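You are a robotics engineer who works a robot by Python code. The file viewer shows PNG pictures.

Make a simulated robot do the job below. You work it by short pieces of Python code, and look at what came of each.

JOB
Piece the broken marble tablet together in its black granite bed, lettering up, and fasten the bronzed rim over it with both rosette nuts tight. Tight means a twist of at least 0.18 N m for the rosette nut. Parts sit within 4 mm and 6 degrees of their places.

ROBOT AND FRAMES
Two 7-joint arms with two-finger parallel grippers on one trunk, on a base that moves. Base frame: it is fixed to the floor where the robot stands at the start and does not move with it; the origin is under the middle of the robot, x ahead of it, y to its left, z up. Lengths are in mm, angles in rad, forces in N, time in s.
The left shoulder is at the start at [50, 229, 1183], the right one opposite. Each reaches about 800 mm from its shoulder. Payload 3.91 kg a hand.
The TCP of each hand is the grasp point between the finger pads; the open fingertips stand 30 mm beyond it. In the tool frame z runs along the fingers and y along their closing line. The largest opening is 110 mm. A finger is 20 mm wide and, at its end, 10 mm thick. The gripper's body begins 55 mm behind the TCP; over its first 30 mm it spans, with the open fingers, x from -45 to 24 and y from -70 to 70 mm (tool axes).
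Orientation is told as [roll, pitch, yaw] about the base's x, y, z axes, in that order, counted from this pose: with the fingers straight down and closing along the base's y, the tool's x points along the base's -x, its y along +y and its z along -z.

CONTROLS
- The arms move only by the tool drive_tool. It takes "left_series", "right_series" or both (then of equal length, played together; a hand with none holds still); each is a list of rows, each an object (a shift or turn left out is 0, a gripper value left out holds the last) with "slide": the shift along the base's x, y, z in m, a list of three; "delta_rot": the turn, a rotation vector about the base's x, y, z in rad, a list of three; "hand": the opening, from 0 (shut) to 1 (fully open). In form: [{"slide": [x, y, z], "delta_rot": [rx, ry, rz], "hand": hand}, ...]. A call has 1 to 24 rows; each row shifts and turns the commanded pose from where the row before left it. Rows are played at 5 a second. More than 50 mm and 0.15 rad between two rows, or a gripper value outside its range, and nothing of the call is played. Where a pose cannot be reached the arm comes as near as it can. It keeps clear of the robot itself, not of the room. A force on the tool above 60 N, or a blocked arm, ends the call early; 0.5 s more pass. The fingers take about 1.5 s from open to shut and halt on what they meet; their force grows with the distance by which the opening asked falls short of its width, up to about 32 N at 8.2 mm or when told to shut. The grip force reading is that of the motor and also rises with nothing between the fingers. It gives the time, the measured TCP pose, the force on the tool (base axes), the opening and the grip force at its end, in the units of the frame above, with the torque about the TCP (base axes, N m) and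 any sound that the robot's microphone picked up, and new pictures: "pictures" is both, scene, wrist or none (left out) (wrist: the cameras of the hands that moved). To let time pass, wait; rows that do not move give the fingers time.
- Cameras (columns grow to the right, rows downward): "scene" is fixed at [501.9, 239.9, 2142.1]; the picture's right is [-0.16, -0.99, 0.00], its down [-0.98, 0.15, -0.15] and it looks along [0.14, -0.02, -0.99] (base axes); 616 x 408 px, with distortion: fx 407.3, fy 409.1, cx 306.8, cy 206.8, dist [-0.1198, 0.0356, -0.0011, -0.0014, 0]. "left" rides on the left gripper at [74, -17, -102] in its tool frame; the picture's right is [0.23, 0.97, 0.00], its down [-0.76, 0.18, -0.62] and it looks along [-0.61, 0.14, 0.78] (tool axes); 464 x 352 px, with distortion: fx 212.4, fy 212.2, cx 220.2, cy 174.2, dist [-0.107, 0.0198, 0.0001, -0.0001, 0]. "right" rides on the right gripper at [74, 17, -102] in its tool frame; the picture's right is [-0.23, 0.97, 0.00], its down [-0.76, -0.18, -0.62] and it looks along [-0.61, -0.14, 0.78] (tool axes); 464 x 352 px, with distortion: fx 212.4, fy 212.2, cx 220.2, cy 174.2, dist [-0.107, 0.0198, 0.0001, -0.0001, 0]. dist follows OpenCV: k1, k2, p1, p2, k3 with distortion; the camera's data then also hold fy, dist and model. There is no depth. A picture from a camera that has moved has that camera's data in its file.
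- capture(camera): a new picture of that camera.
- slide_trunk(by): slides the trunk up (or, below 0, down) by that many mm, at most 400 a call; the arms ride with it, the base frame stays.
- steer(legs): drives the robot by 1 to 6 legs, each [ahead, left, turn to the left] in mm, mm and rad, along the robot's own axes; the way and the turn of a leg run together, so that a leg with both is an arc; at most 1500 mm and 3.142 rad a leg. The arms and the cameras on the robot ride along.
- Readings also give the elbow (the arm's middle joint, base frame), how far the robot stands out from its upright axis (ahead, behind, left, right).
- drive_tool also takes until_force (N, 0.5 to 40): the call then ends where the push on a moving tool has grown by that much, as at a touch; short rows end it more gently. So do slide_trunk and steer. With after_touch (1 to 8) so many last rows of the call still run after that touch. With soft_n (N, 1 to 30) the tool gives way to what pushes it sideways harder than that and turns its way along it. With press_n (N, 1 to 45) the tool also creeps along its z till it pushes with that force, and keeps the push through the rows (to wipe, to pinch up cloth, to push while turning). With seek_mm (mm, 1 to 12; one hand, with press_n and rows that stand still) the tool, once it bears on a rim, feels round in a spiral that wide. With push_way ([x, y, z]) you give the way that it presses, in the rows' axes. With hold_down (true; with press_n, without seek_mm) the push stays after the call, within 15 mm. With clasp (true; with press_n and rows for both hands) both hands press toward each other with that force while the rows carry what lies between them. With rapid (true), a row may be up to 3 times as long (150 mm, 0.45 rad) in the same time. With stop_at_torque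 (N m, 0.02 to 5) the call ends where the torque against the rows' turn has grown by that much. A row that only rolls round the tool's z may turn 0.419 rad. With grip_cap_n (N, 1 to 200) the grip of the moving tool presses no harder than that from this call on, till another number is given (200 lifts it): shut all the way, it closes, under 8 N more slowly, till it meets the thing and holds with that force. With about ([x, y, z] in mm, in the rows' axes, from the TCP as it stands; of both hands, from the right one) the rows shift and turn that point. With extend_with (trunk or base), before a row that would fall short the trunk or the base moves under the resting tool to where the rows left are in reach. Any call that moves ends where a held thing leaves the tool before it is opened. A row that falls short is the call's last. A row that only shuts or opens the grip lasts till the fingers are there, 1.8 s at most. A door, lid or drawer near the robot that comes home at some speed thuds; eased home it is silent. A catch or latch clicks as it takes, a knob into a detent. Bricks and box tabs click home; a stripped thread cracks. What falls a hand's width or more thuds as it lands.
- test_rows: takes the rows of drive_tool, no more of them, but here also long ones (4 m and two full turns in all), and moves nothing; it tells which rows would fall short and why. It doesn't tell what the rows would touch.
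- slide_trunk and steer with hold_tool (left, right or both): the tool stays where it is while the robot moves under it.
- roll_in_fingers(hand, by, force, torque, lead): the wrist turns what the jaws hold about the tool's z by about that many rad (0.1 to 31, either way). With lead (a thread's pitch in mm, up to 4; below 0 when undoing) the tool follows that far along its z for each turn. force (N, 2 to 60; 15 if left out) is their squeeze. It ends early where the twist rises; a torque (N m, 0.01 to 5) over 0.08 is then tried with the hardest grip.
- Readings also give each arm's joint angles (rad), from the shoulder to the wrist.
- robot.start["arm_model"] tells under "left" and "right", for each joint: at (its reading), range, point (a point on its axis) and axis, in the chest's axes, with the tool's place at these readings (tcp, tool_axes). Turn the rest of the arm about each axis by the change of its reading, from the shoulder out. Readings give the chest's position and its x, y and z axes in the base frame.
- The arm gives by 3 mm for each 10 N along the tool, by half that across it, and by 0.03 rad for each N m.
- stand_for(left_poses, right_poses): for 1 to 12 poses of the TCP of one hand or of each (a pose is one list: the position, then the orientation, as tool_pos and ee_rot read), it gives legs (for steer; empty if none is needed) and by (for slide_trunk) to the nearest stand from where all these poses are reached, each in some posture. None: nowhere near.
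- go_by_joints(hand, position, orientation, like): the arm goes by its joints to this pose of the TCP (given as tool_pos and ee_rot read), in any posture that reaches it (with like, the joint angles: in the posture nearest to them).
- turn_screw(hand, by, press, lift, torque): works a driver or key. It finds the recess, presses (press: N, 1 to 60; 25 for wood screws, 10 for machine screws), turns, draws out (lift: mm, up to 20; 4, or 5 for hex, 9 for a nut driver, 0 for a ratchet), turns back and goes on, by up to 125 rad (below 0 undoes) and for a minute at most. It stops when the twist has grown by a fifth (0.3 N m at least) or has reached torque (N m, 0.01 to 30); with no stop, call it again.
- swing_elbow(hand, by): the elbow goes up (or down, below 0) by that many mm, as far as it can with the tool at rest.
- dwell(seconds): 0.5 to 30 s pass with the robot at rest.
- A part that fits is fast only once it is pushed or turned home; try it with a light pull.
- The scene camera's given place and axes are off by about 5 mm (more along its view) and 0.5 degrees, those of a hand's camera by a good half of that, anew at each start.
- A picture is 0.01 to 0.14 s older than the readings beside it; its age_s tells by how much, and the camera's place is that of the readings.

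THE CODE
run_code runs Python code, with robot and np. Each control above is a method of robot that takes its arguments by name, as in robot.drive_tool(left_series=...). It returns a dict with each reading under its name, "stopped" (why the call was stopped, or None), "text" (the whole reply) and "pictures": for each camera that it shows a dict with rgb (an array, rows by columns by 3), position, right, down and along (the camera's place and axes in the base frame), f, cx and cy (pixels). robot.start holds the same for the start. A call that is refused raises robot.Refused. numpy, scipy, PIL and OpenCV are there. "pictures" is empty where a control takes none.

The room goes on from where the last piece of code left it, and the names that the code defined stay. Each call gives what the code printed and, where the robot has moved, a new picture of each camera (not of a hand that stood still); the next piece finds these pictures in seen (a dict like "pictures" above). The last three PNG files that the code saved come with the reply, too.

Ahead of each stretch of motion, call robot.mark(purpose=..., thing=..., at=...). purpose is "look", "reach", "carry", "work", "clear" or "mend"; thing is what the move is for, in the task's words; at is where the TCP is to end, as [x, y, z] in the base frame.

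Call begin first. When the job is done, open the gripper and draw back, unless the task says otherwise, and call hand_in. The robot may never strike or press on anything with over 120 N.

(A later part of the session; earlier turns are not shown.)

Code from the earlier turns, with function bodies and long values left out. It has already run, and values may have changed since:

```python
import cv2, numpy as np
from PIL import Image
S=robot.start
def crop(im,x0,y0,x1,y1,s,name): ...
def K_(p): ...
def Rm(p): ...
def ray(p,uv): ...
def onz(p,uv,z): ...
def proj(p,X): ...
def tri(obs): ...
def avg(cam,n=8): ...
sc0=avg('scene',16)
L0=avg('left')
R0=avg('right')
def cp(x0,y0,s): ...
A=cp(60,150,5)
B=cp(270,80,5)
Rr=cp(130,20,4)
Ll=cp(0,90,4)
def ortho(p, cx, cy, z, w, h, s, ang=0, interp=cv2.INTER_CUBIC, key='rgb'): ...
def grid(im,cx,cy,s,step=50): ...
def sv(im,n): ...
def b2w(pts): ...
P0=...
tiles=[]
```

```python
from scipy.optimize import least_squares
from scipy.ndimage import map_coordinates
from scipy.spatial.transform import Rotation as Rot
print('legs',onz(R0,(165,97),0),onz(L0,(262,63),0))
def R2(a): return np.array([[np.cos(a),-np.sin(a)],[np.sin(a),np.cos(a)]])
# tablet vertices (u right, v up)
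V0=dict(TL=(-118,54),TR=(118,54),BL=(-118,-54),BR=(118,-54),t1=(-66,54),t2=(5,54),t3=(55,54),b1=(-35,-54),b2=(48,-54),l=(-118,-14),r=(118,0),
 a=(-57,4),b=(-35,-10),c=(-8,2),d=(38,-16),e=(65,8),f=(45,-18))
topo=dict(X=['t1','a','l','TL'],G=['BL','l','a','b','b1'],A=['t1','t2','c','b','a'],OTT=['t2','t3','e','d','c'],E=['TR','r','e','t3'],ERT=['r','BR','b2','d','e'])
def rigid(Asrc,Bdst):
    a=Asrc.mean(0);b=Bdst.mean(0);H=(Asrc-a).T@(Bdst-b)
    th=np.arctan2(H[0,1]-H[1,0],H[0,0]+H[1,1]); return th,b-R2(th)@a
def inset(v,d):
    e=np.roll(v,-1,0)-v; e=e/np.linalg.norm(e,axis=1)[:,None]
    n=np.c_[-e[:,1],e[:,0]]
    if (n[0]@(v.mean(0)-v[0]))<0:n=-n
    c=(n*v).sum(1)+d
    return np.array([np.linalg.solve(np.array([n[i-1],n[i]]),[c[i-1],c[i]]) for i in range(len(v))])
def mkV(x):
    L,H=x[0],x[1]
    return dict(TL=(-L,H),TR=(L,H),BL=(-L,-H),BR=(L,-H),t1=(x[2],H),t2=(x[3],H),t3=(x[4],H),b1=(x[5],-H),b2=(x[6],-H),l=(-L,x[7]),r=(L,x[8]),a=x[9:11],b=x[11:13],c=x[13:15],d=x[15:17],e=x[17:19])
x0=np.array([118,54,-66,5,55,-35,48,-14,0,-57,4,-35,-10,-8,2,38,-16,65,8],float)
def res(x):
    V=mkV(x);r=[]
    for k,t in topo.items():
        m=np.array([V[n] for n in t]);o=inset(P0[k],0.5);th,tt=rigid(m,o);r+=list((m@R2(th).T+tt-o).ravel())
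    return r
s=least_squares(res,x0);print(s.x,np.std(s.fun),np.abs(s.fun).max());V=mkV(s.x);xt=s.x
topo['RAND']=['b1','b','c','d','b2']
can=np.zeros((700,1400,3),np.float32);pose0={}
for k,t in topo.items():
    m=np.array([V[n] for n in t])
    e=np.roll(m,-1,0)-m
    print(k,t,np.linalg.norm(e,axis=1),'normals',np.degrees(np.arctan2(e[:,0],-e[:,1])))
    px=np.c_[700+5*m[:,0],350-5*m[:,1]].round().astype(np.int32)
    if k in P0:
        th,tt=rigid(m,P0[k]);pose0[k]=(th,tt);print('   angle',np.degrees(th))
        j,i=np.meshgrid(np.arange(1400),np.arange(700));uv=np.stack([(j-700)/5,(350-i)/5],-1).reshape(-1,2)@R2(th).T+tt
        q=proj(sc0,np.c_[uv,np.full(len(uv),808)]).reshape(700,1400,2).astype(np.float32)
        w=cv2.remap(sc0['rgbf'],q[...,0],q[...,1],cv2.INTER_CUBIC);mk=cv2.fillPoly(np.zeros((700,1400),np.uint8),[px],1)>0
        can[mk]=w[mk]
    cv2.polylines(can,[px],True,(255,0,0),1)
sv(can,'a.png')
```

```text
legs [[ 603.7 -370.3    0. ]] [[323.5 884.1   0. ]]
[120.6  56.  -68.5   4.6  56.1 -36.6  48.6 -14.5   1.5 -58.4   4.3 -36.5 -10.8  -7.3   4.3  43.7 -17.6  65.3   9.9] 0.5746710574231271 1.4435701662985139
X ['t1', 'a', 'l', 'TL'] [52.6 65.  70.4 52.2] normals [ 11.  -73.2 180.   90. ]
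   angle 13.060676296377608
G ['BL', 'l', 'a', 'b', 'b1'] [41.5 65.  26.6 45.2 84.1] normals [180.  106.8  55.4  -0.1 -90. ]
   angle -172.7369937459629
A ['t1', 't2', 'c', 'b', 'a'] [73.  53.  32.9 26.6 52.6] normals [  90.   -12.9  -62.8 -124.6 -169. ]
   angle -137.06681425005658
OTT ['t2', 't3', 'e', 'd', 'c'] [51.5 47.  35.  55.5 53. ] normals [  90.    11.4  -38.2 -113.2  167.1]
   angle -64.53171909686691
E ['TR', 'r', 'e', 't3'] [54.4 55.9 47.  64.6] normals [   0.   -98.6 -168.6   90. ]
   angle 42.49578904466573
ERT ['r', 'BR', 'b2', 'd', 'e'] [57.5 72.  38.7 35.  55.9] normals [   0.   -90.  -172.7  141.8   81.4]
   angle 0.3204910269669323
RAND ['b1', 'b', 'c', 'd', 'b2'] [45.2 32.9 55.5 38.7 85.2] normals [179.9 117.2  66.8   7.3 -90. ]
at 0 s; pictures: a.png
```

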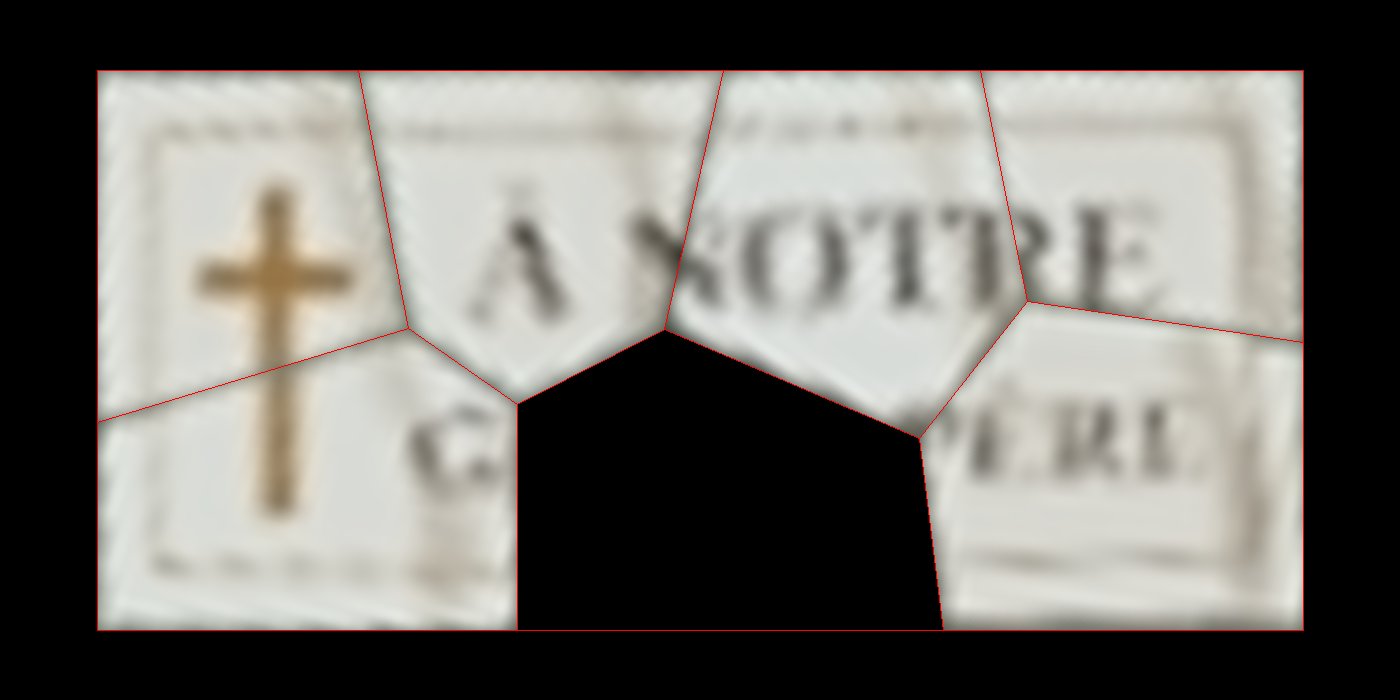

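```python
AM=S['arm_model']
def fk_chest(h,q):
    m=AM[h];T=np.eye(4);pts=[]
    for i in range(7):
        p=np.array(m['point'][i]);a=np.array(m['axis'][i]);a=a/np.linalg.norm(a)
        pts.append(T[:3,:3]@p+T[:3,3])
        R=cv2.Rodrigues(a*(q[i]-m['at'][i]))[0];M=np.eye(4);M[:3,:3]=R;M[:3,3]=p-R@p;T=T@M
    return T[:3,:3]@np.array(m['tcp'])+T[:3,3],T[:3,:3]@np.array(m['tool_axes']).T,np.array(pts)
def Rz(a): return Rot.from_euler('z',a).as_matrix()
RD=np.diag([-1.,1,-1])
def Rtool(rpy): return Rot.from_euler('xyz',rpy).as_matrix()@RD
def rpy_of(R): return Rot.from_matrix(R@RD).as_euler('xyz')
def fk(h,q,st):
    p,R,pts=fk_chest(h,q);C=Rz(st[2]);c=np.array([st[0],st[1],st[3]])
    return C@p+c,C@R,pts@C.T+c
def ik(h,p,R,st,q0,elz=None,w=3):
    rg=np.array(AM[h]['range']);q0=np.clip(q0,rg[:,0]+.021,rg[:,1]-.021)
    def f(q):
        a,b,pts=fk(h,q,st)
        r=[a-p,300*Rot.from_matrix(b@R.T).as_rotvec(),w*(q-q0)]
        if elz is not None:r.append([0.05*(pts[3,2]-elz)])
        return np.concatenate(r)
    s=least_squares(f,q0,bounds=(rg[:,0]+.02,rg[:,1]-.02),xtol=1e-5,ftol=1e-5);return s.x,np.linalg.norm(s.fun[:6])
for z in (0,100,400,600): print(z,onz(sc0,(346,351.7),z),onz(sc0,(343,339),z),onz(R0,(145,2),z))
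for z in (900,1000,1100,1200): print('coffin',z,onz(sc0,[(460,43),(318,92),(233,132),(88,161)],z).ravel())
bedC=np.array([595.5,-40.]);bedA=np.radians(-77.5)
def cen(m):
    M=cv2.moments(np.array(m,np.float32));return np.array([M['m10'],M['m01']])/M['m00']
for k,t in topo.items():
    c=cen([V[n] for n in t]);print(k,c,bedC+R2(bedA)@c, (R2(pose0[k][0])@c+pose0[k][1]) if k in pose0 else None)
r=robot.stand_for(left_poses=[[465,415,825,0,0,.7],[530,559,825,0,0,.2],[616,750,825,0,0,.7],[765,569,825,0,0,-1.1],[645,-121,845,0,0,-1.35]]);print(r['text'])
r=robot.stand_for(right_poses=[[978,-290,825,0,0,1.71]]);print(r['text'])
r=robot.test_rows(left_series=[dict(slide=[.22,-.23,-.2],delta_rot=[0,0,.7])]);print(r)
```

```text
0 [[ 43.  107.9   0. ]] [[109.1 112.8   0. ]] [[ 133.  -295.5    0. ]]
100 [[ 64.5 114.  100. ]] [[127.4 118.7 100. ]] [[ 144.6 -268.4  100. ]]
400 [[128.7 132.5 400. ]] [[182.4 136.5 400. ]] [[ 179.2 -187.3  400. ]]
600 [[171.6 144.8 600. ]] [[219.1 148.4 600. ]] [[ 202.3 -133.2  600. ]]
coffin 900 [1155.9 -391.5  900.  1047.9  117.1  900.   956.9  406.6  900.   940.5  888.7  900. ]
coffin 1000 [1103.2 -340.6 1000.  1003.9  127.  1000.   920.3  393.2 1000.   905.2  836.5 1000. ]
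coffin 1100 [1050.6 -289.8 1100.   959.9  136.9 1100.   883.7  379.8 1100.   869.9  784.2 1100. ]
coffin 1200 [ 997.9 -239.  1200.   916.   146.8 1200.   847.   366.4 1200.   834.6  732.  1200. ]
X [-93.3  24.2] [599.   56.3] [529.4 557.6]
G [-77. -30.] [549.5  28.7] [647. 649.]
A [-32.5  28.2] [616.   -2.1] [619.7 745.2]
OTT [30.3 22.7] [624.3 -64.6] [765.4 571.1]
E [91.5 31.5] [ 646.  -122.5] [464.9 416.5]
ERT [ 84.  -25.8] [ 588.5 -127.6] [694.8 869.3]
RAND [  3.  -30.6] [566.2 -49.6] None
legs: [[300.0, 75.0, 0.0]]
by: 0.0
legs: [[300.0, -150.0, 0.0], [0.0, 0.0, 1.047]]
by: 0.0
{'stopped': None, 'text': 'every row is in reach', 'every row is in reach': '', 'pictures': {}}
at 0 s; pictures: scene
```

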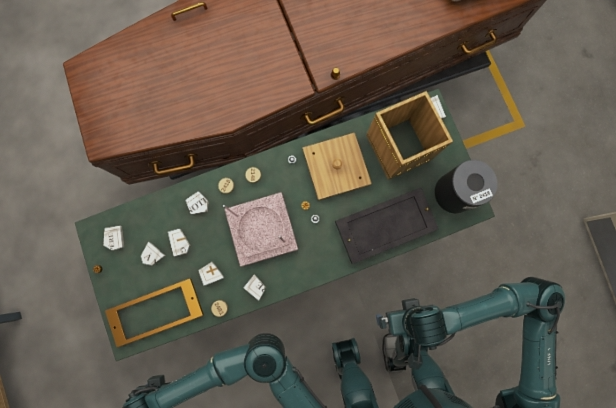

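```python
last=S
def tool(h,r=None):
    r=r or last
    return np.array(r[h+'_tool_pos'],float),Rtool(r[h+'_ee_rot'])
def overlay(p,polys,box,s,name=None,col=(255,0,0),closed=True):
    x0,y0,x1,y1=box
    c=cv2.resize(p['rgb'][y0:y1,x0:x1],None,fx=s,fy=s,interpolation=cv2.INTER_CUBIC).copy()
    for X in polys:
        uv=(proj(p,X)-[x0,y0]+.5)*s-.5
        if len(uv)==1: cv2.drawMarker(c,tuple(int(round(a)) for a in uv[0]),col,cv2.MARKER_CROSS,12,1)
        else: cv2.polylines(c,[(uv*16).round().astype(np.int32)],closed,col,1,cv2.LINE_AA,4)
    if name: sv(c,name)
    return c
np.set_printoptions(precision=3)
for h,p,n in (('left',L0,'a.png'),('right',R0,'b.png')):
    t,R=tool(h)
    print(h,R.T@(p['position']-t),'\n',(R.T@Rm(p)).T)
    polys=[np.array([[10,sg*55,30],[-10,sg*55,30],[-10,sg*55,-30],[10,sg*55,-30]])@R.T+t for sg in (1,-1)]+[np.array([[10,sg*55,30],[10,sg*65,30]])@R.T+t for sg in (1,-1)]
    overlay(p,polys,(40,90,400,240),4,n)
print([robot.capture(camera='left')['pictures']['left']['position'] for i in range(3)])
```

```text
left [  74.782  -17.778 -103.282] 
 [[ 0.227  0.974 -0.001]
 [-0.761  0.177 -0.624]
 [-0.607  0.142  0.782]]
right [  74.3   16.6 -103.5] 
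 [[-0.228  0.974  0.   ]
 [-0.761 -0.178 -0.624]
 [-0.607 -0.142  0.782]]
[array([ 170.9,  633.7, 1152.9]), array([ 170.9,  633.7, 1152.9]), array([ 170.9,  633.7, 1152.9])]
at 0 s; pictures: a.png, b.png
```

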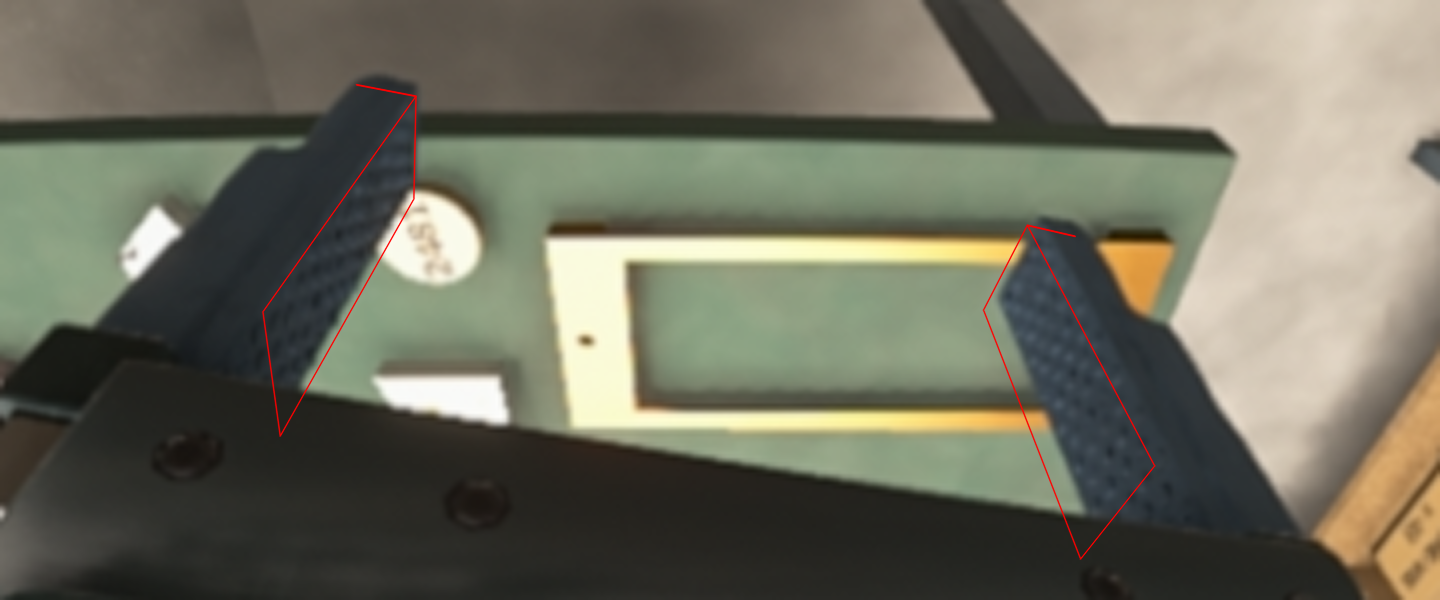

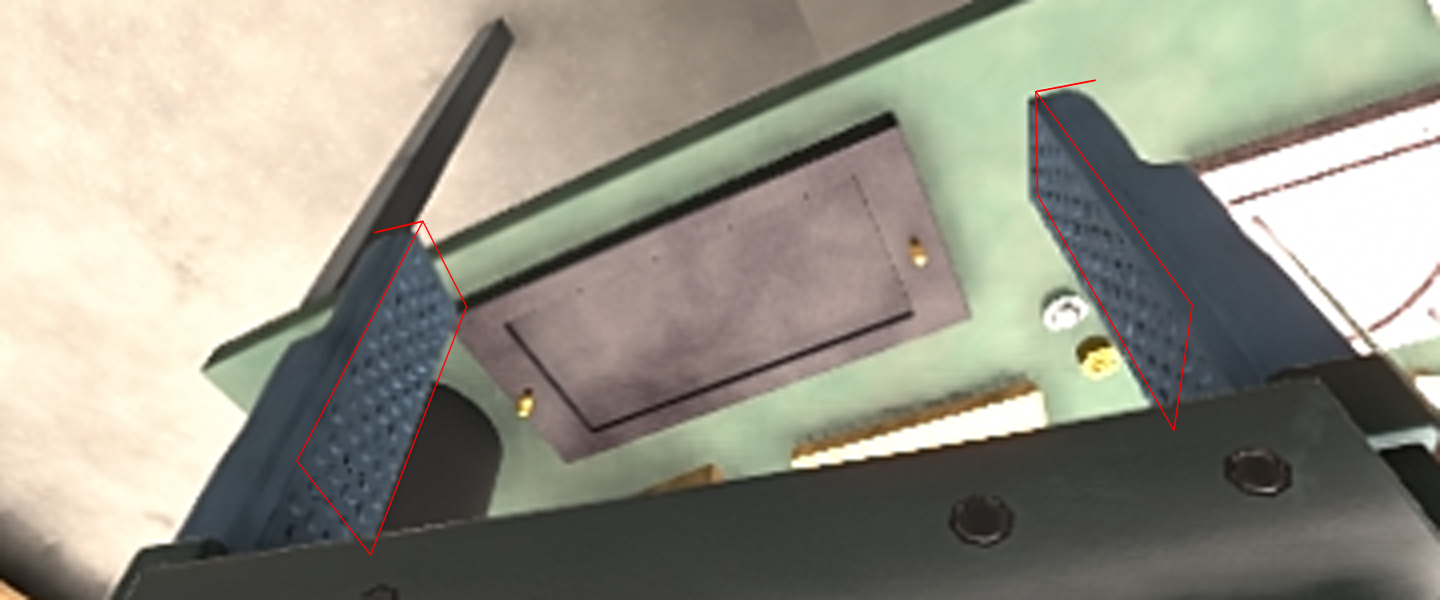

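```python
np.set_printoptions(precision=2)
print('mat',tri([(sc0,(585,217)),(R0,(28,121))]))
from scipy.interpolate import CubicSpline, PchipInterpolator
def stand(r=None):
    r=r or last; b=r['robot x, y, heading']; c=r['chest position']; return np.array([c[0],c[1],b[2],c[2]])
RODS=[np.array([592,299.]),np.array([700,439.])]
OBS=[[*c,z] for c in RODS for z in range(820,1051,10)]
OBN=['rod']*len(OBS)
bx=np.array([(747,-78),(915,-30),(960,-195),(793,-241)],float)
for i in range(4):
    for t in np.linspace(0,1,12):
        for z in np.linspace(800,1022,10): OBS.append([*(bx[i]*(1-t)+bx[i-1]*t),z]);OBN.append('box')
for a in np.linspace(0,6.28,30):
    for z in np.linspace(800,985,8): OBS.append([666+67*np.cos(a),-294+67*np.sin(a),z]);OBN.append('urn')
OBS=np.array(OBS,float)
def segd(a,b):
    t=np.clip((OBS-a)@(b-a)/((b-a)@(b-a)),0,1);return np.linalg.norm(OBS-a-t[:,None]*(b-a),axis=1)
def boxd(P,lo,hi): return np.linalg.norm(np.maximum(0,np.maximum(np.array(lo)-P,P-np.array(hi))),axis=1)
def clear(h,q,st):
    p,R,pts=fk(h,q,st);P=(OBS-p)@R
    d=dict(up=segd(pts[1],pts[3])-60,fore=segd(pts[3],pts[5])-55,wr=segd(pts[5],p-R[:,2]*100)-60,
      hand=np.minimum.reduce([boxd(P,(-50,-75,-130),(35,75,-55)),boxd(P,(30,-40,-135),(100,40,-85)),boxd(P,(-40,-70,-55),(40,70,45))]))
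    k=min(d,key=lambda k:d[k].min());return round(d[k].min()),k,OBN[d[k].argmin()]
def path(wps,step=38,astep=.12,ease=True):
    # wps: rows x,y,z,yaw ; smooth curve, eased at both ends
    w=np.array(wps,float);sc=np.array([1,1,1,step/astep])
    t=np.r_[0,np.cumsum(np.maximum(1e-3,np.maximum(np.linalg.norm(np.diff(w[:,:3],axis=0),axis=1),np.abs(np.diff(w[:,3]))*sc[3])))]
    f=PchipInterpolator(t,w);d=f(np.linspace(0,t[-1],600));dd=np.diff(d,axis=0)
    L=np.r_[0,np.cumsum(np.maximum(1e-9,np.maximum(np.linalg.norm(dd[:,:3],axis=1),np.abs(dd[:,3])*sc[3])))]
    n=1
    while True:
        v=np.ones(n)
        if ease: v=np.minimum(1,np.minimum(np.arange(n)+.8,n-np.arange(n)-.2)/2.4)
        if L[-1]*v.max()/v.sum()<=step*v.max():break
        n+=1
    sL=np.r_[0,np.cumsum(v)]/v.sum()*L[-1]
    return np.array([np.interp(sL,L,d[:,i]) for i in range(4)]).T
def sim(h,pts,st,q,elz=None,verbose=True):
    for p in pts:
        q,e=ik(h,p[:3],Rtool([0,0,p[3]]),st,q,elz,w=8)
        if verbose:print(p,q,round(e,1),fk(h,q,st)[2][3].round(),clear(h,q,st))
    return q
def leg(to,fr=None):
    fr=stand() if fr is None else fr
    th=to[2]-fr[2];d=R2(-fr[2])@(np.array(to[:2])-fr[:2])
    if abs(th)>1e-4:
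        a,b=np.sin(th)/th,(1-np.cos(th))/th;d=np.linalg.solve([[a,-b],[b,a]],d)
    return [float(d[0]),float(d[1]),float(th)]
st=np.array([125,-10,-.25,1183]);q0=np.array(S['left_joint angles'])
for yw in (np.radians(108.5),np.radians(-71.5)):
    q,e=ik('left',np.array([529,558,900]),Rtool([0,0,yw]),st,np.array([2,.9,0,1.4,0,1.2,0]),1400,w=.5);print(q,e)
    sim('left',path([[529,558,825,yw],[525,555,870,yw],[455,300,900,yw-.8],[599,56,880,yw-1.58]])[::2],st,q)
```

```text
mat (array([  507.34, -1344.8 ,     2.35]), [1.4286679937278488, 1.3435967877779014])
[-0.6   2.24 -0.81  1.49 -0.06  0.62 -2.08] 0.1887573554929977
[529.   558.   825.     1.89] [-0.86  2.09 -0.59  1.38 -0.09  0.52 -2.06] 0.2 [ 415.  435. 1265.] (108, 'hand', 'rod')
[526.   555.89 865.59   1.89] [-0.7   2.18 -0.74  1.46 -0.06  0.56 -2.08] 0.1 [ 409.  425. 1300.] (110, 'hand', 'rod')
[498.93 493.52 888.95   1.71] [-0.54  2.32 -0.83  1.79 -0.11  0.4  -2.16] 0.2 [ 400.  401. 1347.] (109, 'hand', 'rod')
[476.64 421.95 895.81   1.49] [-0.52  2.44 -0.78  2.07 -0.19  0.23 -2.22] 0.1 [ 405.  372. 1373.] (86, 'hand', 'rod')
[459.88 348.69 899.24   1.25] [-0.56  2.55 -0.65  2.28 -0.56  0.09 -1.94] 3.0 [ 417.  342. 1386.] (66, 'hand', 'rod')
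[456.75 274.16 899.86   1.01] [-0.53  2.44 -0.36  2.4  -1.7   0.35 -0.88] 2.8 [ 411.  365. 1374.] (48, 'hand', 'rod')
[479.23 202.67 897.65   0.78] [-0.72  2.55 -0.02  2.37 -1.68  0.42 -0.85] 0.2 [ 452.  323. 1362.] (88, 'wr', 'rod')
[519.49 139.39 892.69   0.58] [-0.91  2.55  0.31  2.2  -1.52  0.61 -1.09] 0.4 [ 482.  310. 1328.] (100, 'hand', 'rod')
[569.49  83.67 885.13   0.4 ] [-1.13  2.55  0.62  1.96 -1.44  0.81 -1.35] 2.0 [ 508.  298. 1280.] (119, 'fore', 'rod')
[599.    56.   880.     0.31] [-1.13  2.55  0.65  1.89 -1.37  0.81 -1.53] 29.3 [ 508.  298. 1281.] (122, 'fore', 'rod')
[2.5  0.88 2.32 1.49 0.02 0.62 1.  ] 0.18872290181926593
[529.   558.   825.    -1.25] [2.25 1.02 2.54 1.38 0.   0.52 1.02] 0.2 [ 422.  430. 1265.] (127, 'hand', 'rod')
[526.   555.89 865.59  -1.25] [2.41 0.94 2.4  1.46 0.02 0.56 1.  ] 0.1 [ 416.  419. 1300.] (128, 'hand', 'rod')
[498.93 493.52 888.95  -1.43] [ 2.57  0.8   2.31  1.79 -0.03  0.4   0.91] 0.2 [ 406.  396. 1347.] (121, 'hand', 'rod')
[476.64 421.95 895.81  -1.66] [ 2.6   0.69  2.36  2.07 -0.1   0.23  0.84] 0.1 [ 408.  368. 1374.] (80, 'hand', 'rod')
[459.88 348.69 899.24  -1.89] [ 2.55  0.56  2.49  2.29 -0.14  0.07  0.81] 0.1 [ 425.  329. 1387.] (66, 'hand', 'rod')
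[456.75 274.16 899.86  -2.13] [ 2.21 -0.03  2.55  2.41 -1.37 -0.49  2.24] 2.4 [ 481.  138. 1356.] (62, 'hand', 'rod')
[479.23 202.67 897.65  -2.36] [ 2.11 -0.38  2.55  2.35 -1.44 -0.73  2.4 ] 18.6 [ 455.   34. 1319.] (31, 'hand', 'rod')
[519.49 139.39 892.69  -2.56] [ 2.07 -0.38  2.55  2.13 -1.64 -0.81  2.49] 61.7 [ 460.   33. 1309.] (13, 'hand', 'rod')
[569.49  83.67 885.13  -2.74] [ 1.98 -0.38  2.55  1.79 -1.86 -0.89  2.7 ] 85.4 [ 470.   30. 1284.] (64, 'hand', 'rod')
[599.    56.   880.    -2.83] [ 1.91 -0.38  2.55  1.56 -1.99 -0.94  2.86] 87.7 [ 476.   28. 1264.] (114, 'hand', 'rod')
at 0 s; pictures: none, as the robot has not moved
```

```python
QL=np.array([1.8,1.0,-1.7,1.4,-1.2,1.3,0])
st0=np.array([0,0,0,1183.])
for yw in np.radians([38.2,-141.8,138.2,-41.8]):
    print('yaw',yw)
    for q7 in (-2,2):
        q,e=ik('left',np.array([465,416,900]),Rtool([0,0,yw]),st0,np.r_[QL[:6],q7],1230,w=.5);print(q,e,fk('left',q,st0)[2][3])
        q,e=ik('left',np.array([646,-122,850]),Rtool([0,0,yw-2.09]),st,np.r_[QL[:6],q7],1200,w=.5);print('   place',q,e,fk('left',q,st)[2][3],clear('left',q,st))
for yw in (np.radians(108.5),np.radians(-71.5)):
    q,e=ik('left',np.array([529,558,900]),Rtool([0,0,yw]),st,QL,1280,w=.5);print(q,e)
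    sim('left',path([[529,558,825,yw],[525,555,870,yw],[455,300,900,yw-.8],[599,56,880,yw-1.58]])[::2],st,q)
```

```text
yaw 0.6667157742618339
[ 1.94  1.05 -2.41  1.55 -1.35  1.07 -2.11] 0.001022666525938679 [ 209.41  491.56 1229.26]
   place [ 1.58  0.14 -2.07  1.36 -1.57  1.06 -2.98] 54.27789544637311 [ 536.22  147.08 1177.27] (63, 'wr', 'urn')
[ 1.35  0.56 -2.55  0.05 -0.36  1.55  2.98] 159.10867885923918 [ 308.59  384.21 1108.62]
   place [ 1.67 -0.02 -2.33  1.07 -1.05  0.98  2.86] 0.003026616010547481 [ 524.75  102.48 1199.12] (31, 'hand', 'box')
yaw -2.4748768793279594
[ 1.95  1.05 -2.41  1.55 -1.35  1.07  1.03] 0.005385421302069772 [ 209.63  491.37 1229.59]
   place [ 1.67 -0.02 -2.33  1.07 -1.05  0.98 -0.28] 0.0028667680966614046 [ 524.65  102.23 1199.38] (6, 'hand', 'urn')
[ 1.94  1.05 -2.41  1.55 -1.35  1.07  1.03] 0.001744697585850772 [ 209.45  491.55 1229.18]
   place [ 1.66 -0.02 -2.32  1.07 -1.06  0.98 -0.28] 0.008811816409491283 [ 525.07  103.3  1198.19] (6, 'hand', 'urn')
yaw 2.412045026256163
[ 1.94  1.05 -2.41  1.55 -1.35  1.07 -0.37] 0.003119133372818634 [ 209.53  491.46 1229.44]
   place [ 1.67 -0.02 -2.33  1.07 -1.05  0.98 -1.68] 0.003689714457911824 [ 524.82  102.68 1198.96] (28, 'hand', 'urn')
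[ 1.94  1.05 -2.41  1.55 -1.35  1.07 -0.37] 0.003885312517042921 [ 209.36  491.64 1229.04]
   place [ 1.66 -0.01 -2.31  1.07  2.07 -0.99  1.47] 0.014485863729690797 [ 525.55  104.6  1196.81] (28, 'hand', 'urn')
yaw -0.7295476273336297
[ 2.03  1.02 -2.55  1.82 -1.67  0.96 -2.98] 78.00057843302166 [ 212.52  486.43 1244.72]
   place [ 1.67 -0.02 -2.34  1.07 -1.04  0.97  1.46] 0.005527885000559615 [ 524.44  101.67 1199.93] (8, 'hand', 'box')
[ 1.94  1.05 -2.41  1.55 -1.35  1.07  2.77] 0.0018211015877796566 [ 209.49  491.5  1229.36]
   place [ 1.67 -0.02 -2.33  1.07 -1.05  0.98  1.47] 0.005213057027699015 [ 524.87  102.79 1198.7 ] (8, 'hand', 'box')
[ 0.12  1.93 -0.94  1.49 -1.02  0.87 -1.48] 0.011023913978037737
[529.   558.   825.     1.89] [ 0.07  1.73 -0.92  1.38 -1.14  0.8  -1.45] 0.1 [ 316.  496. 1218.] (108, 'hand', 'rod')
[526.   555.89 865.59   1.89] [ 0.11  1.85 -0.95  1.46 -1.08  0.82 -1.46] 0.1 [ 309.  492. 1253.] (110, 'hand', 'rod')
[498.93 493.52 888.95   1.71] [ 0.13  2.01 -0.99  1.79 -1.15  0.71 -1.41] 0.2 [ 297.  479. 1301.] (109, 'hand', 'rod')
[476.64 421.95 895.81   1.49] [ 0.09  2.09 -0.93  2.07 -1.36  0.64 -1.3 ] 0.3 [ 298.  468. 1323.] (86, 'hand', 'rod')
[459.88 348.69 899.24   1.25] [ 0.05  2.07 -0.8   2.29 -1.62  0.71 -1.13] 0.3 [ 306.  469. 1318.] (66, 'hand', 'rod')
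[456.75 274.16 899.86   1.01] [-0.01  1.84 -0.54  2.41 -1.81  1.   -1.05] 0.5 [ 322.  487. 1255.] (50, 'hand', 'rod')
[479.23 202.67 897.65   0.78] [ 0.34  1.3  -0.64  2.37 -1.96  1.56 -1.17] 0.6 [ 348.  474. 1099.] (88, 'wr', 'rod')
[519.49 139.39 892.69   0.58] [ 0.58  0.97 -0.79  2.2  -2.04  1.76 -1.34] 0.2 [ 401.  412. 1035.] (76, 'fore', 'rod')
[569.49  83.67 885.13   0.4 ] [ 0.74  0.75 -0.9   1.96 -2.1   1.8  -1.55] 0.2 [ 444.  351. 1016.] (57, 'fore', 'rod')
[599.    56.   880.     0.31] [ 0.82  0.64 -0.95  1.8  -2.12  1.79 -1.68] 0.1 [ 463.  319. 1016.] (50, 'fore', 'rod')
[ 0.1   1.93 -0.93  1.49 -1.01  0.86  1.65] 0.008155056528107833
[529.   558.   825.    -1.25] [ 0.06  1.73 -0.91  1.38 -1.14  0.8   1.69] 0.1 [ 316.  496. 1218.] (127, 'hand', 'rod')
[526.   555.89 865.59  -1.25] [ 0.1   1.85 -0.94  1.46 -1.07  0.82  1.68] 0.1 [ 310.  491. 1254.] (128, 'hand', 'rod')
[498.93 493.52 888.95  -1.43] [ 0.11  2.02 -0.99  1.79 -1.14  0.7   1.73] 0.2 [ 299.  478. 1302.] (121, 'hand', 'rod')
[476.64 421.95 895.81  -1.66] [ 0.07  2.1  -0.93  2.07 -1.35  0.63  1.84] 0.3 [ 300.  467. 1325.] (81, 'hand', 'rod')
[459.88 348.69 899.24  -1.89] [ 0.03  2.07 -0.79  2.29 -1.61  0.69  2.01] 0.3 [ 308.  467. 1320.] (66, 'hand', 'rod')
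[456.75 274.16 899.86  -2.13] [-0.05  1.86 -0.51  2.41 -1.81  0.98  2.1 ] 0.5 [ 325.  485. 1260.] (61, 'hand', 'rod')
[479.23 202.67 897.65  -2.36] [ 0.33  1.29 -0.63  2.37 -1.96  1.56  1.97] 0.7 [ 348.  474. 1097.] (48, 'hand', 'rod')
[519.49 139.39 892.69  -2.56] [ 0.57  0.97 -0.78  2.2  -2.04  1.77  1.8 ] 0.2 [ 401.  411. 1033.] (72, 'hand', 'rod')
[569.49  83.67 885.13  -2.74] [ 0.74  0.75 -0.89  1.95 -2.1   1.81  1.59] 0.2 [ 444.  350. 1015.] (57, 'fore', 'rod')
[599.    56.   880.    -2.83] [ 0.81  0.64 -0.94  1.8  -2.13  1.79  1.46] 0.1 [ 463.  318. 1015.] (51, 'fore', 'rod')
at 0 s; pictures: none, as the robot has not moved
```

```python
LOG=[]
def show(r,h=None):
    global last
    last=r;LOG.append(r)
    print('t',r['t'],'stopped',r['stopped'],'stand',stand(r))
    for k in ([h] if h else ['left','right']):
        print(k,r[k+'_tool_pos'],r[k+'_ee_rot'],'F',r[k+'_contact_force'],'T',r[k+'_ft_torque'],'w',r[k+'_grip_width'],'g',r[k+'_grasp_force'])
        print('   q',r[k+'_joint angles'],'elbow',r[k+'_elbow'],clear(k,r[k+'_joint angles'],stand(r)))
    return r
qr,e=ik('right',np.array([330,-400,1150]),Rtool([0,0,.9]),st0,np.array([1.5,1.2,-1.3,1.7,1.7,-1.7,-.5]),1200,w=.5);print(qr,e,fk('right',qr,st0)[2][3])
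ql,e=ik('left',np.array([360,480,1000]),Rtool([0,0,.667]),st0,np.array([1.6,1.1,-1.8,1.7,1.7,-1.5,1]),1190,w=.5);print(ql,e,fk('left',ql,st0)[2][3])
robot.mark(purpose='clear',thing='way to the black granite bed',at=[330,-400,1150])
try:
    r=show(robot.go_by_joints(hand='right',position=[330,-400,1150],orientation=[0,0,.9],like=[float(a) for a in qr]));print(r['text'])
except robot.Refused as ex: print('refused',ex)
```

```text
[ 2.25  1.46 -1.75  2.    1.86 -1.99 -0.31] 0.05250468674630839 [  93.16 -535.13 1213.42]
[ 1.56  1.59 -1.54  1.85  1.58 -1.59  0.93] 0.0008879883218413721 [  65.24  539.26 1183.42]
t 5.5 stopped None stand [  -0.2    0.2    0.  1182.7]
left [245.8, 651.4, 1049.4] [-0.001, 0.0, -0.001] F [-0.9, -0.3, 0.7] T [0.03, -0.02, 0.03] w 110.0 g 0.0
   q [1.785, 0.375, 1.524, 1.529, 1.37, 1.548, 1.236] elbow [322.7, 359.8, 1245.4] (276, 'up', 'rod')
right [330.5, -400.2, 1149.7] [0.004, 0.003, 0.897] F [0.4, 0.4, -0.4] T [0.04, 0.03, 0.03] w 110.2 g 0.1
   q [2.072, 1.463, -1.559, 1.997, 1.852, -2.011, -0.3] elbow [96.4, -534.5, 1209.1] (247, 'hand', 'urn')
t: 5.5
left_tool_pos: [245.8, 651.4, 1049.4]
left_ee_rot: [-0.001, 0.0, -0.001]
left_contact_force: [-0.9, -0.3, 0.7]
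left_ft_torque: [0.03, -0.02, 0.03]
left_grip_width: 110.0
left_grasp_force: 0.0
left_joint angles: [1.785, 0.375, 1.524, 1.529, 1.37, 1.548, 1.236]
left_elbow: [322.7, 359.8, 1245.4]
right_tool_pos: [330.5, -400.2, 1149.7]
right_ee_rot: [0.004, 0.003, 0.897]
right_contact_force: [0.4, 0.4, -0.4]
right_ft_torque: [0.04, 0.03, 0.03]
right_grip_width: 110.2
right_grasp_force: 0.1
right_joint angles: [2.072, 1.463, -1.559, 1.997, 1.852, -2.011, -0.3]
right_elbow: [96.4, -534.5, 1209.1]
trunk travel left (down, up): [-403.0, 100.0]
robot x, y, heading: [0.6, 0.7, 0.001]
stands out: [391.0, 295.0, 721.0, 595.0]
chest position: [-0.2, 0.2, 1182.7]
chest axes: [[1.0, 0.0, -0.0002], [0.0, 1.0, -0.0001], [0.0002, 0.0001, 1.0]]
at 5 s; pictures: scene, right
```

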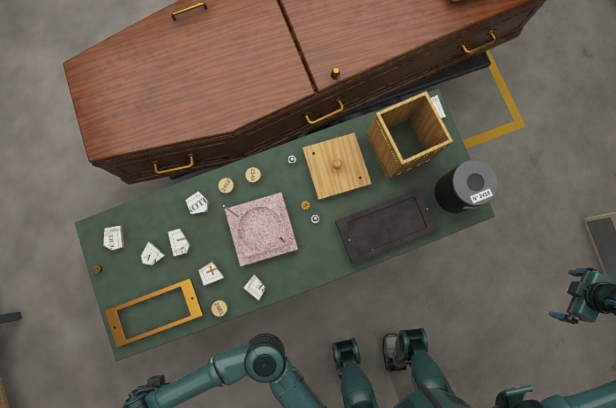

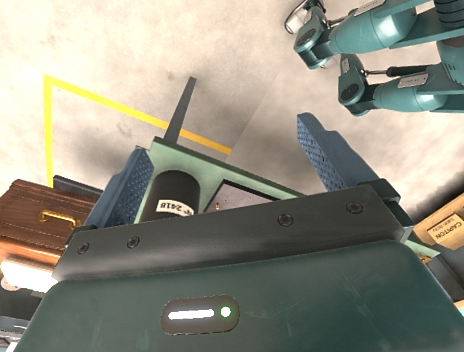

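```python
R1=avg('right')
VIEWS={}
def snap(name,h='left',n=6):
    p=avg(h,n);p['tool']=tool(h);p['w']=last[h+'_grip_width'];p['h']=h;p['stand']=stand();VIEWS[name]=p
    t,R=p['tool'];print(name,'cam in tool',R.T@(p['position']-t),(R.T@Rm(p))[:,2]*1000);return p
L0['tool']=tool('left',S);R0['tool']=tool('right',S)
ql,e=ik('left',np.array([400,455,985]),Rtool([0,0,.667]),st0,np.array([1.6,1.1,-1.8,1.7,1.7,-1.5,1]),1215,w=.5);print(ql,e,fk('left',ql,st0)[2][3])
robot.mark(purpose='reach',thing='marble tablet piece (top right corner)',at=[400,455,985])
try:
    r=show(robot.go_by_joints(hand='left',position=[400,455,985],orientation=[0,0,.667],like=[float(a) for a in ql]),'left');snap('E1')
except robot.Refused as ex: print('refused',ex)
```

```text
[ 2.23  1.4  -2.34  1.77  1.65 -1.44  0.99] 0.004238829492215708 [ 111.8   531.92 1213.22]
refused it found no way there; nothing moved
at 5 s; pictures: scene
```

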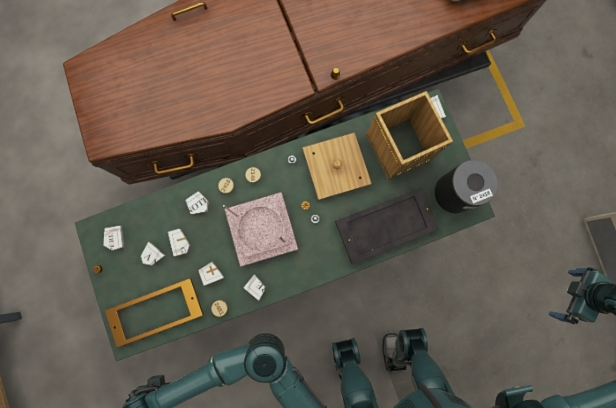

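```python
qs=np.array(last['left_joint angles'])
def jdev(qa,qb,h='left',st=st0,n=15):
    F=[fk(h,qa+(qb-qa)*t,st) for t in np.linspace(0,1,n)];P=np.array([f[0] for f in F]);a,b=P[0],P[-1]
    t=np.clip((P-a)@(b-a)/((b-a)@(b-a)),0,1)
    return np.linalg.norm(P-a-t[:,None]*(b-a),axis=1).max(),min(a[2],b[2])-P[:,2].min(),np.linalg.norm(np.diff(P,axis=0),axis=1).sum(),P,np.array([f[2][3] for f in F])
from scipy.optimize import minimize
qg,e=ik('left',np.array([425,440,960]),Rtool([0,0,.667]),st0,np.array([1.4,1.1,-1.7,1.7,1.7,-1.5,1]),1175,w=.5);print(qg,e,fk('left',qg,st0)[2][3],jdev(qs,qg)[:3])
rg=np.array(AM['left']['range'])
def cost(qm):
    a=jdev(qs,qm,n=9);b=jdev(qm,qg,n=9)
    return a[2]+b[2]+3*max(0,a[0]-150)+3*max(0,b[0]-150)+5*max(0,a[1]-20)+5*max(0,b[1]-20)+25*np.sum((qm-(qs+qg)/2)**2)+3*max(0,960-a[3][-1,2])
o=minimize(cost,(qs+qg)/2,bounds=rg*.95,method='L-BFGS-B',options=dict(maxiter=40));qm=o.x
print(qm,jdev(qs,qm,n=7),jdev(qm,qg,n=7),fk('left',qm,st0))
```

```text
[ 1.48  1.35 -1.57  1.71  1.54 -1.49  1.03] 0.0003420749870088648 [ 138.16  526.75 1175.15] (np.float64(688.3123598090901), np.float64(0.0), np.float64(1977.1729437071556))
[-0.38  1.21  0.92  0.43  2.7  -1.23  1.13] (np.float64(123.3307398468768), np.float64(0.0), np.float64(504.5055373727706), array([[ 244.27,  650.62, 1050.51],
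       [ 194.43,  795.86, 1052.03],
       [ 189.97,  896.27, 1103.17],
       [ 233.19,  937.86, 1141.36],
       [ 281.53,  929.68, 1134.42],
       [ 294.49,  891.96, 1098.55],
       [ 265.65,  842.4 , 1070.33]]), array([[ 324.5 ,  361.13, 1243.66],
       [ 307.8 ,  398.71, 1147.99],
       [ 257.25,  432.88, 1073.59],
       [ 187.3 ,  463.02, 1031.77],
       [ 115.49,  488.64, 1025.56],
       [  58.15,  509.31, 1049.4 ],
       [  26.49,  524.72, 1090.89]])) (np.float64(108.30067049134666), np.float64(0.0), np.float64(536.3689628463859), array([[ 265.65,  842.4 , 1070.33],
       [ 386.06,  742.66, 1051.63],
       [ 458.93,  635.09, 1036.38],
       [ 487.35,  543.08, 1018.65],
       [ 483.16,  480.46,  997.65],
       [ 459.27,  448.78,  976.82],
       [ 425.  ,  440.  ,  960.  ]]), array([[  26.49,  524.72, 1090.89],
       [  61.15,  524.71, 1088.55],
       [  91.97,  524.3 , 1096.26],
       [ 116.21,  523.99, 1111.7 ],
       [ 132.2 ,  524.18, 1132.01],
       [ 139.36,  525.09, 1154.12],
       [ 138.16,  526.75, 1175.15]])) (array([ 265.65,  842.4 , 1070.33]), array([[-0.07,  0.16,  0.98],
       [-0.29, -0.95,  0.13],
       [ 0.95, -0.28,  0.11]]), array([[  50.  ,  164.6 , 1183.  ],
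       [  50.  ,  229.  , 1183.  ],
       [  37.87,  316.03, 1152.55],
       [  26.49,  524.72, 1090.89],
       [  32.03,  620.33, 1069.69],
       [  78.52,  817.81, 1048.46],
       [ 132.69,  824.92, 1054.82]]))
at 5 s; pictures: none, as the robot has not moved
```

```python
fl=lambda a:[float(x) for x in a]
pm,Rmid,_=fk('left',qm,st0)
robot.mark(purpose='reach',thing='marble tablet piece (top right corner)',at=[425,440,960])
try:
    r=show(robot.go_by_joints(hand='left',position=fl(pm),orientation=fl(rpy_of(Rmid)),like=fl(qm)),'left')
    r=show(robot.go_by_joints(hand='left',position=[425,440,960],orientation=[0,0,.667],like=fl(qg)),'left');snap('E1')
except robot.Refused as ex: print('refused',ex)
```

```text
t 10.1 stopped None stand [   0.4    0.7    0.  1183.8]
left [265.4, 843.0, 1069.6] [-1.96, 1.262, 1.329] F [0.7, -0.6, 0.5] T [0.04, -0.02, -0.01] w 110.0 g 0.1
   q [-0.335, 1.197, 0.97, 0.428, 2.606, -1.234, 1.148] elbow [29.1, 522.3, 1087.4] (498, 'up', 'rod')
t 14.6 stopped None stand [  -0.1    0.5    0.  1183.2]
left [424.6, 441.3, 959.6] [-0.003, 0.002, 0.663] F [-0.7, 0.6, 0.4] T [0.01, -0.04, 0.03] w 110.0 g 0.0
   q [1.419, 1.346, -1.496, 1.703, 1.531, -1.503, 1.021] elbow [138.7, 526.6, 1173.1] (140, 'hand', 'rod')
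E1 cam in tool [  73.68  -18.68 -102.  ] [-608.43  143.2   780.58]
at 15 s; pictures: scene, left
```

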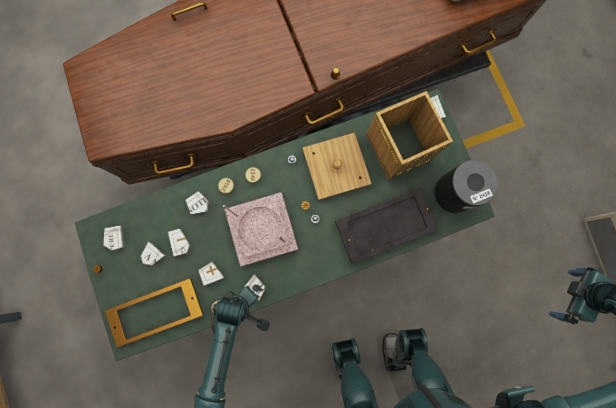

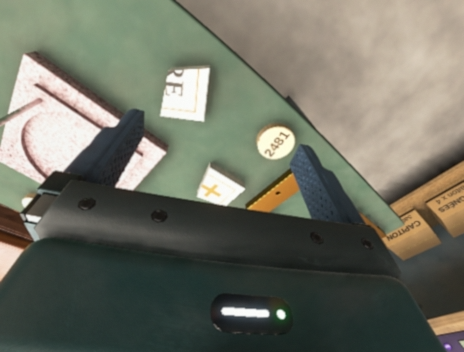

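```python
def z3(v,z): return np.c_[v,np.full(len(v),z)]
p=VIEWS['E1']
overlay(p,[z3(P0['E'],808),z3(P0['X'],808)],(140,45,310,220),7,'a.png')
crop(seen['scene']['rgb'],190,260,300,408,7,'b.png')
```

```text
at 15 s; pictures: a.png, b.png
```

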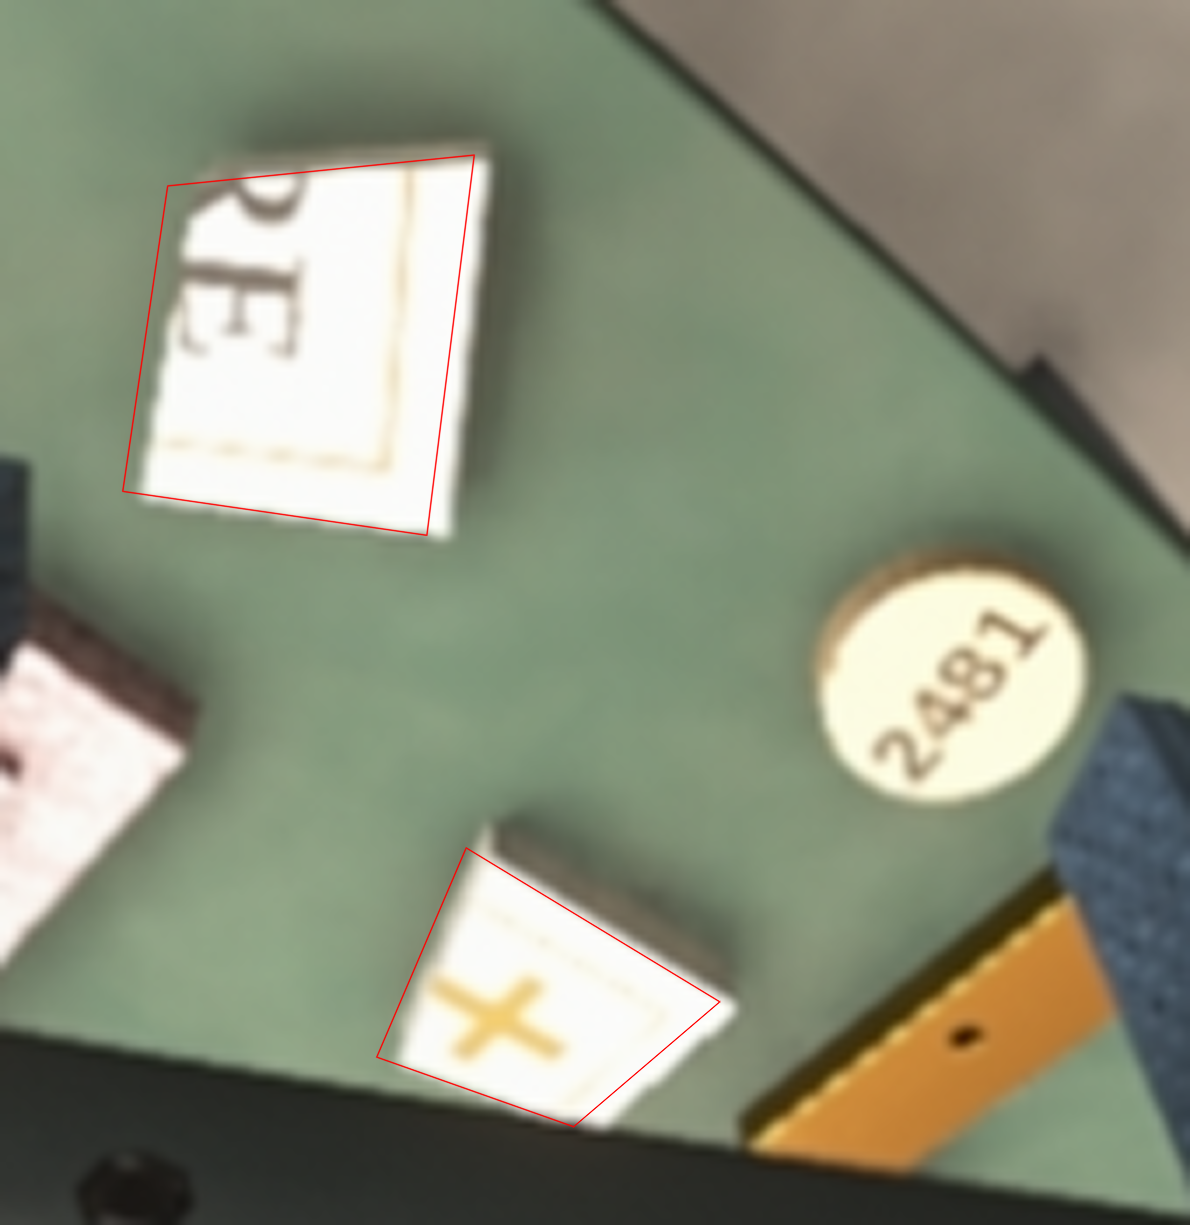

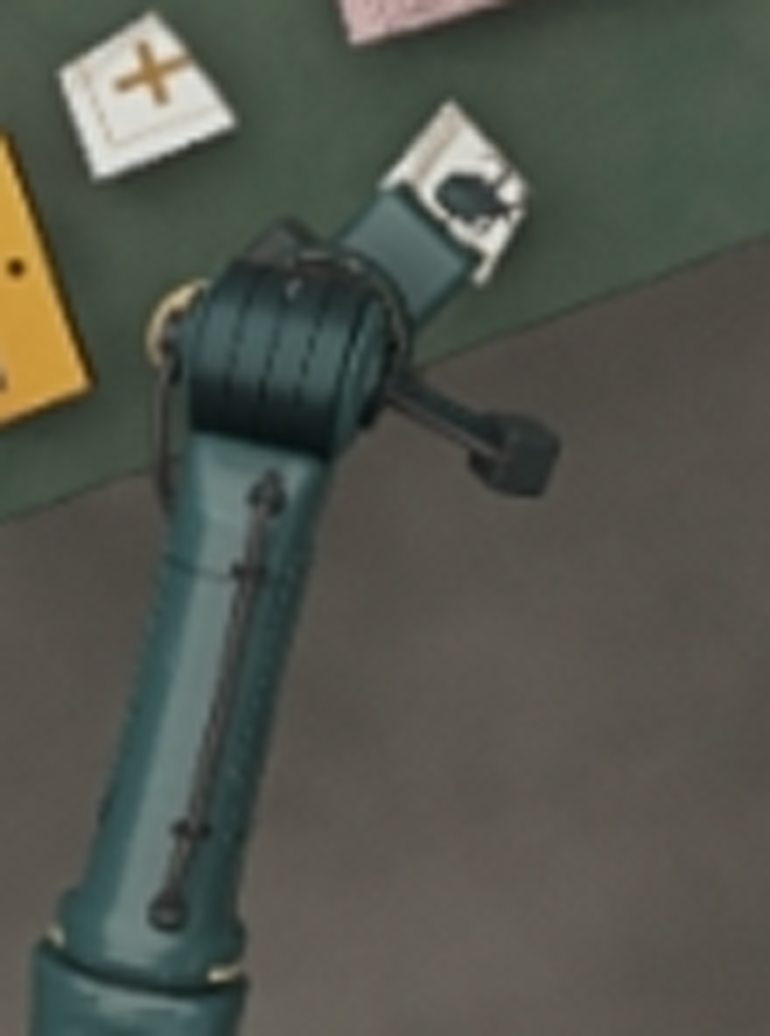

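```python
MNT={}
for h,p in (('left',L0),('right',R0)):
    Rt=np.array(AM[h]['tool_axes']).T;tt=np.array(AM[h]['tcp'])+np.array(S['chest position'])
    MNT[h]=(Rt.T@(p['position']-tt),Rt.T@Rm(p));print(h,MNT[h][0],MNT[h][1].T*1000)
def ctool(p,h='left'):
    R=Rm(p)@MNT[h][1].T; return p['position']-R@MNT[h][0],R
cmd={'left':np.array([425,440,960,.667]),'right':np.array([330,-400,1150,.9])}
grip={'left':110.,'right':110.}
def rows_for(h,wps,w=None,step=38,astep=.12,ease=True,wspan=(0,1)):
    pts=path([cmd[h]]+[list(x) for x in wps],step,astep,ease);d=np.diff(pts,axis=0);rows=[]
    for i,x in enumerate(d):
        row=dict(slide=fl(x[:3]/1000),delta_rot=[0,0,float(x[3])])
        if w is not None and (i+1)/len(d)>wspan[0]: row['hand']=float(np.clip(w/110,0,1))
        rows.append(row)
    return rows,pts
def go(h,wps,w=None,step=38,astep=.12,ease=True,wspan=(0,1),test=True,**kw):
    rows,pts=rows_for(h,wps,w,step,astep,ease,wspan)
    assert len(rows)<=24,len(rows)
    if test:
        t=robot.test_rows(**{h+'_series':rows})['text']
        assert 'every row is in reach' in t,t
    r=show(robot.drive_tool(**{h+'_series':rows},**kw),h)
    if w is not None: grip[h]=w
    cmd[h]=pts[-1].copy()
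    t,R=now(h);print('   rows',len(rows),'cmd',cmd[h],'cam-derived',t,rpy_of(R)*1000)
    if r['stopped']: cmd[h][:3]=t;print(r['text'][:300])
    if 'sound' in r['text']: print([l for l in r['text'].split('\n') if 'sound' in l])
    return r
def now(h): return ctool(robot.capture(camera=h)['pictures'][h],h)
p=VIEWS['E1'];c=cp(140,45,7)
E1pts=[c(490,160),c(451,538),c(143,497),c(188,217),c(236,180)]
print(onz(p,E1pts,808))
print(tri([(p,c(965,1036)),(L0,Ll(746,340))]),tri([(p,c(451,538)),(R0,Rr(1188,235)),(sc0,A(917,688))]),tri([(p,c(735,1005)),(L0,Ll(660,376))]))
robot.mark(purpose='reach',thing='marble tablet piece (top right corner)',at=[463,419,866])
go('left',[[458,422,900,.667],[463,419,866,.667]],w=76,step=30);snap('E2');
```

```text
left [  73.64  -17.16 -102.85] [[ 226.42  974.03    0.47]
 [-761.8   177.39 -623.05]
 [-606.96  140.71  782.18]]
right [  73.8    16.69 -103.3 ] [[-227.52  973.77    0.18]
 [-761.21 -177.74 -623.67]
 [-607.28 -142.03  781.68]]
[[418.92 413.03 808.  ]
 [466.91 458.32 808.  ]
 [504.88 416.71 808.  ]
 [462.57 388.32 808.  ]
 [452.38 389.33 808.  ]]
(array([455.1 , 627.  , 809.38]), [0.0724057481655999, 0.057347627721598654]) (array([468.44, 456.93, 805.27]), [1.7565200176604698, 0.16386852240326502, 0.7676414807172154]) (array([491.48, 584.65, 809.  ]), [0.3308830843956693, 0.24531969378673515])
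t 16.3 stopped None stand [  -0.2    0.5    0.  1183.2]
left [463.6, 419.5, 866.3] [-0.003, 0.002, 0.663] F [0.0, 0.4, 0.3] T [0.02, 0.01, -0.01] w 76.0 g 0.1
   q [1.251, 1.154, -1.539, 1.506, 1.459, -1.304, 1.03] elbow [185.0, 506.0, 1136.7] (100, 'hand', 'rod')
   rows 6 cmd [463.   419.   866.     0.67] cam-derived [465.36 417.81 866.46] [ -1.45   0.92 663.65]
E2 cam in tool [  73.4   -19.79 -102.89] [-607.71  142.31  781.3 ]
at 16 s; pictures: scene, left
```

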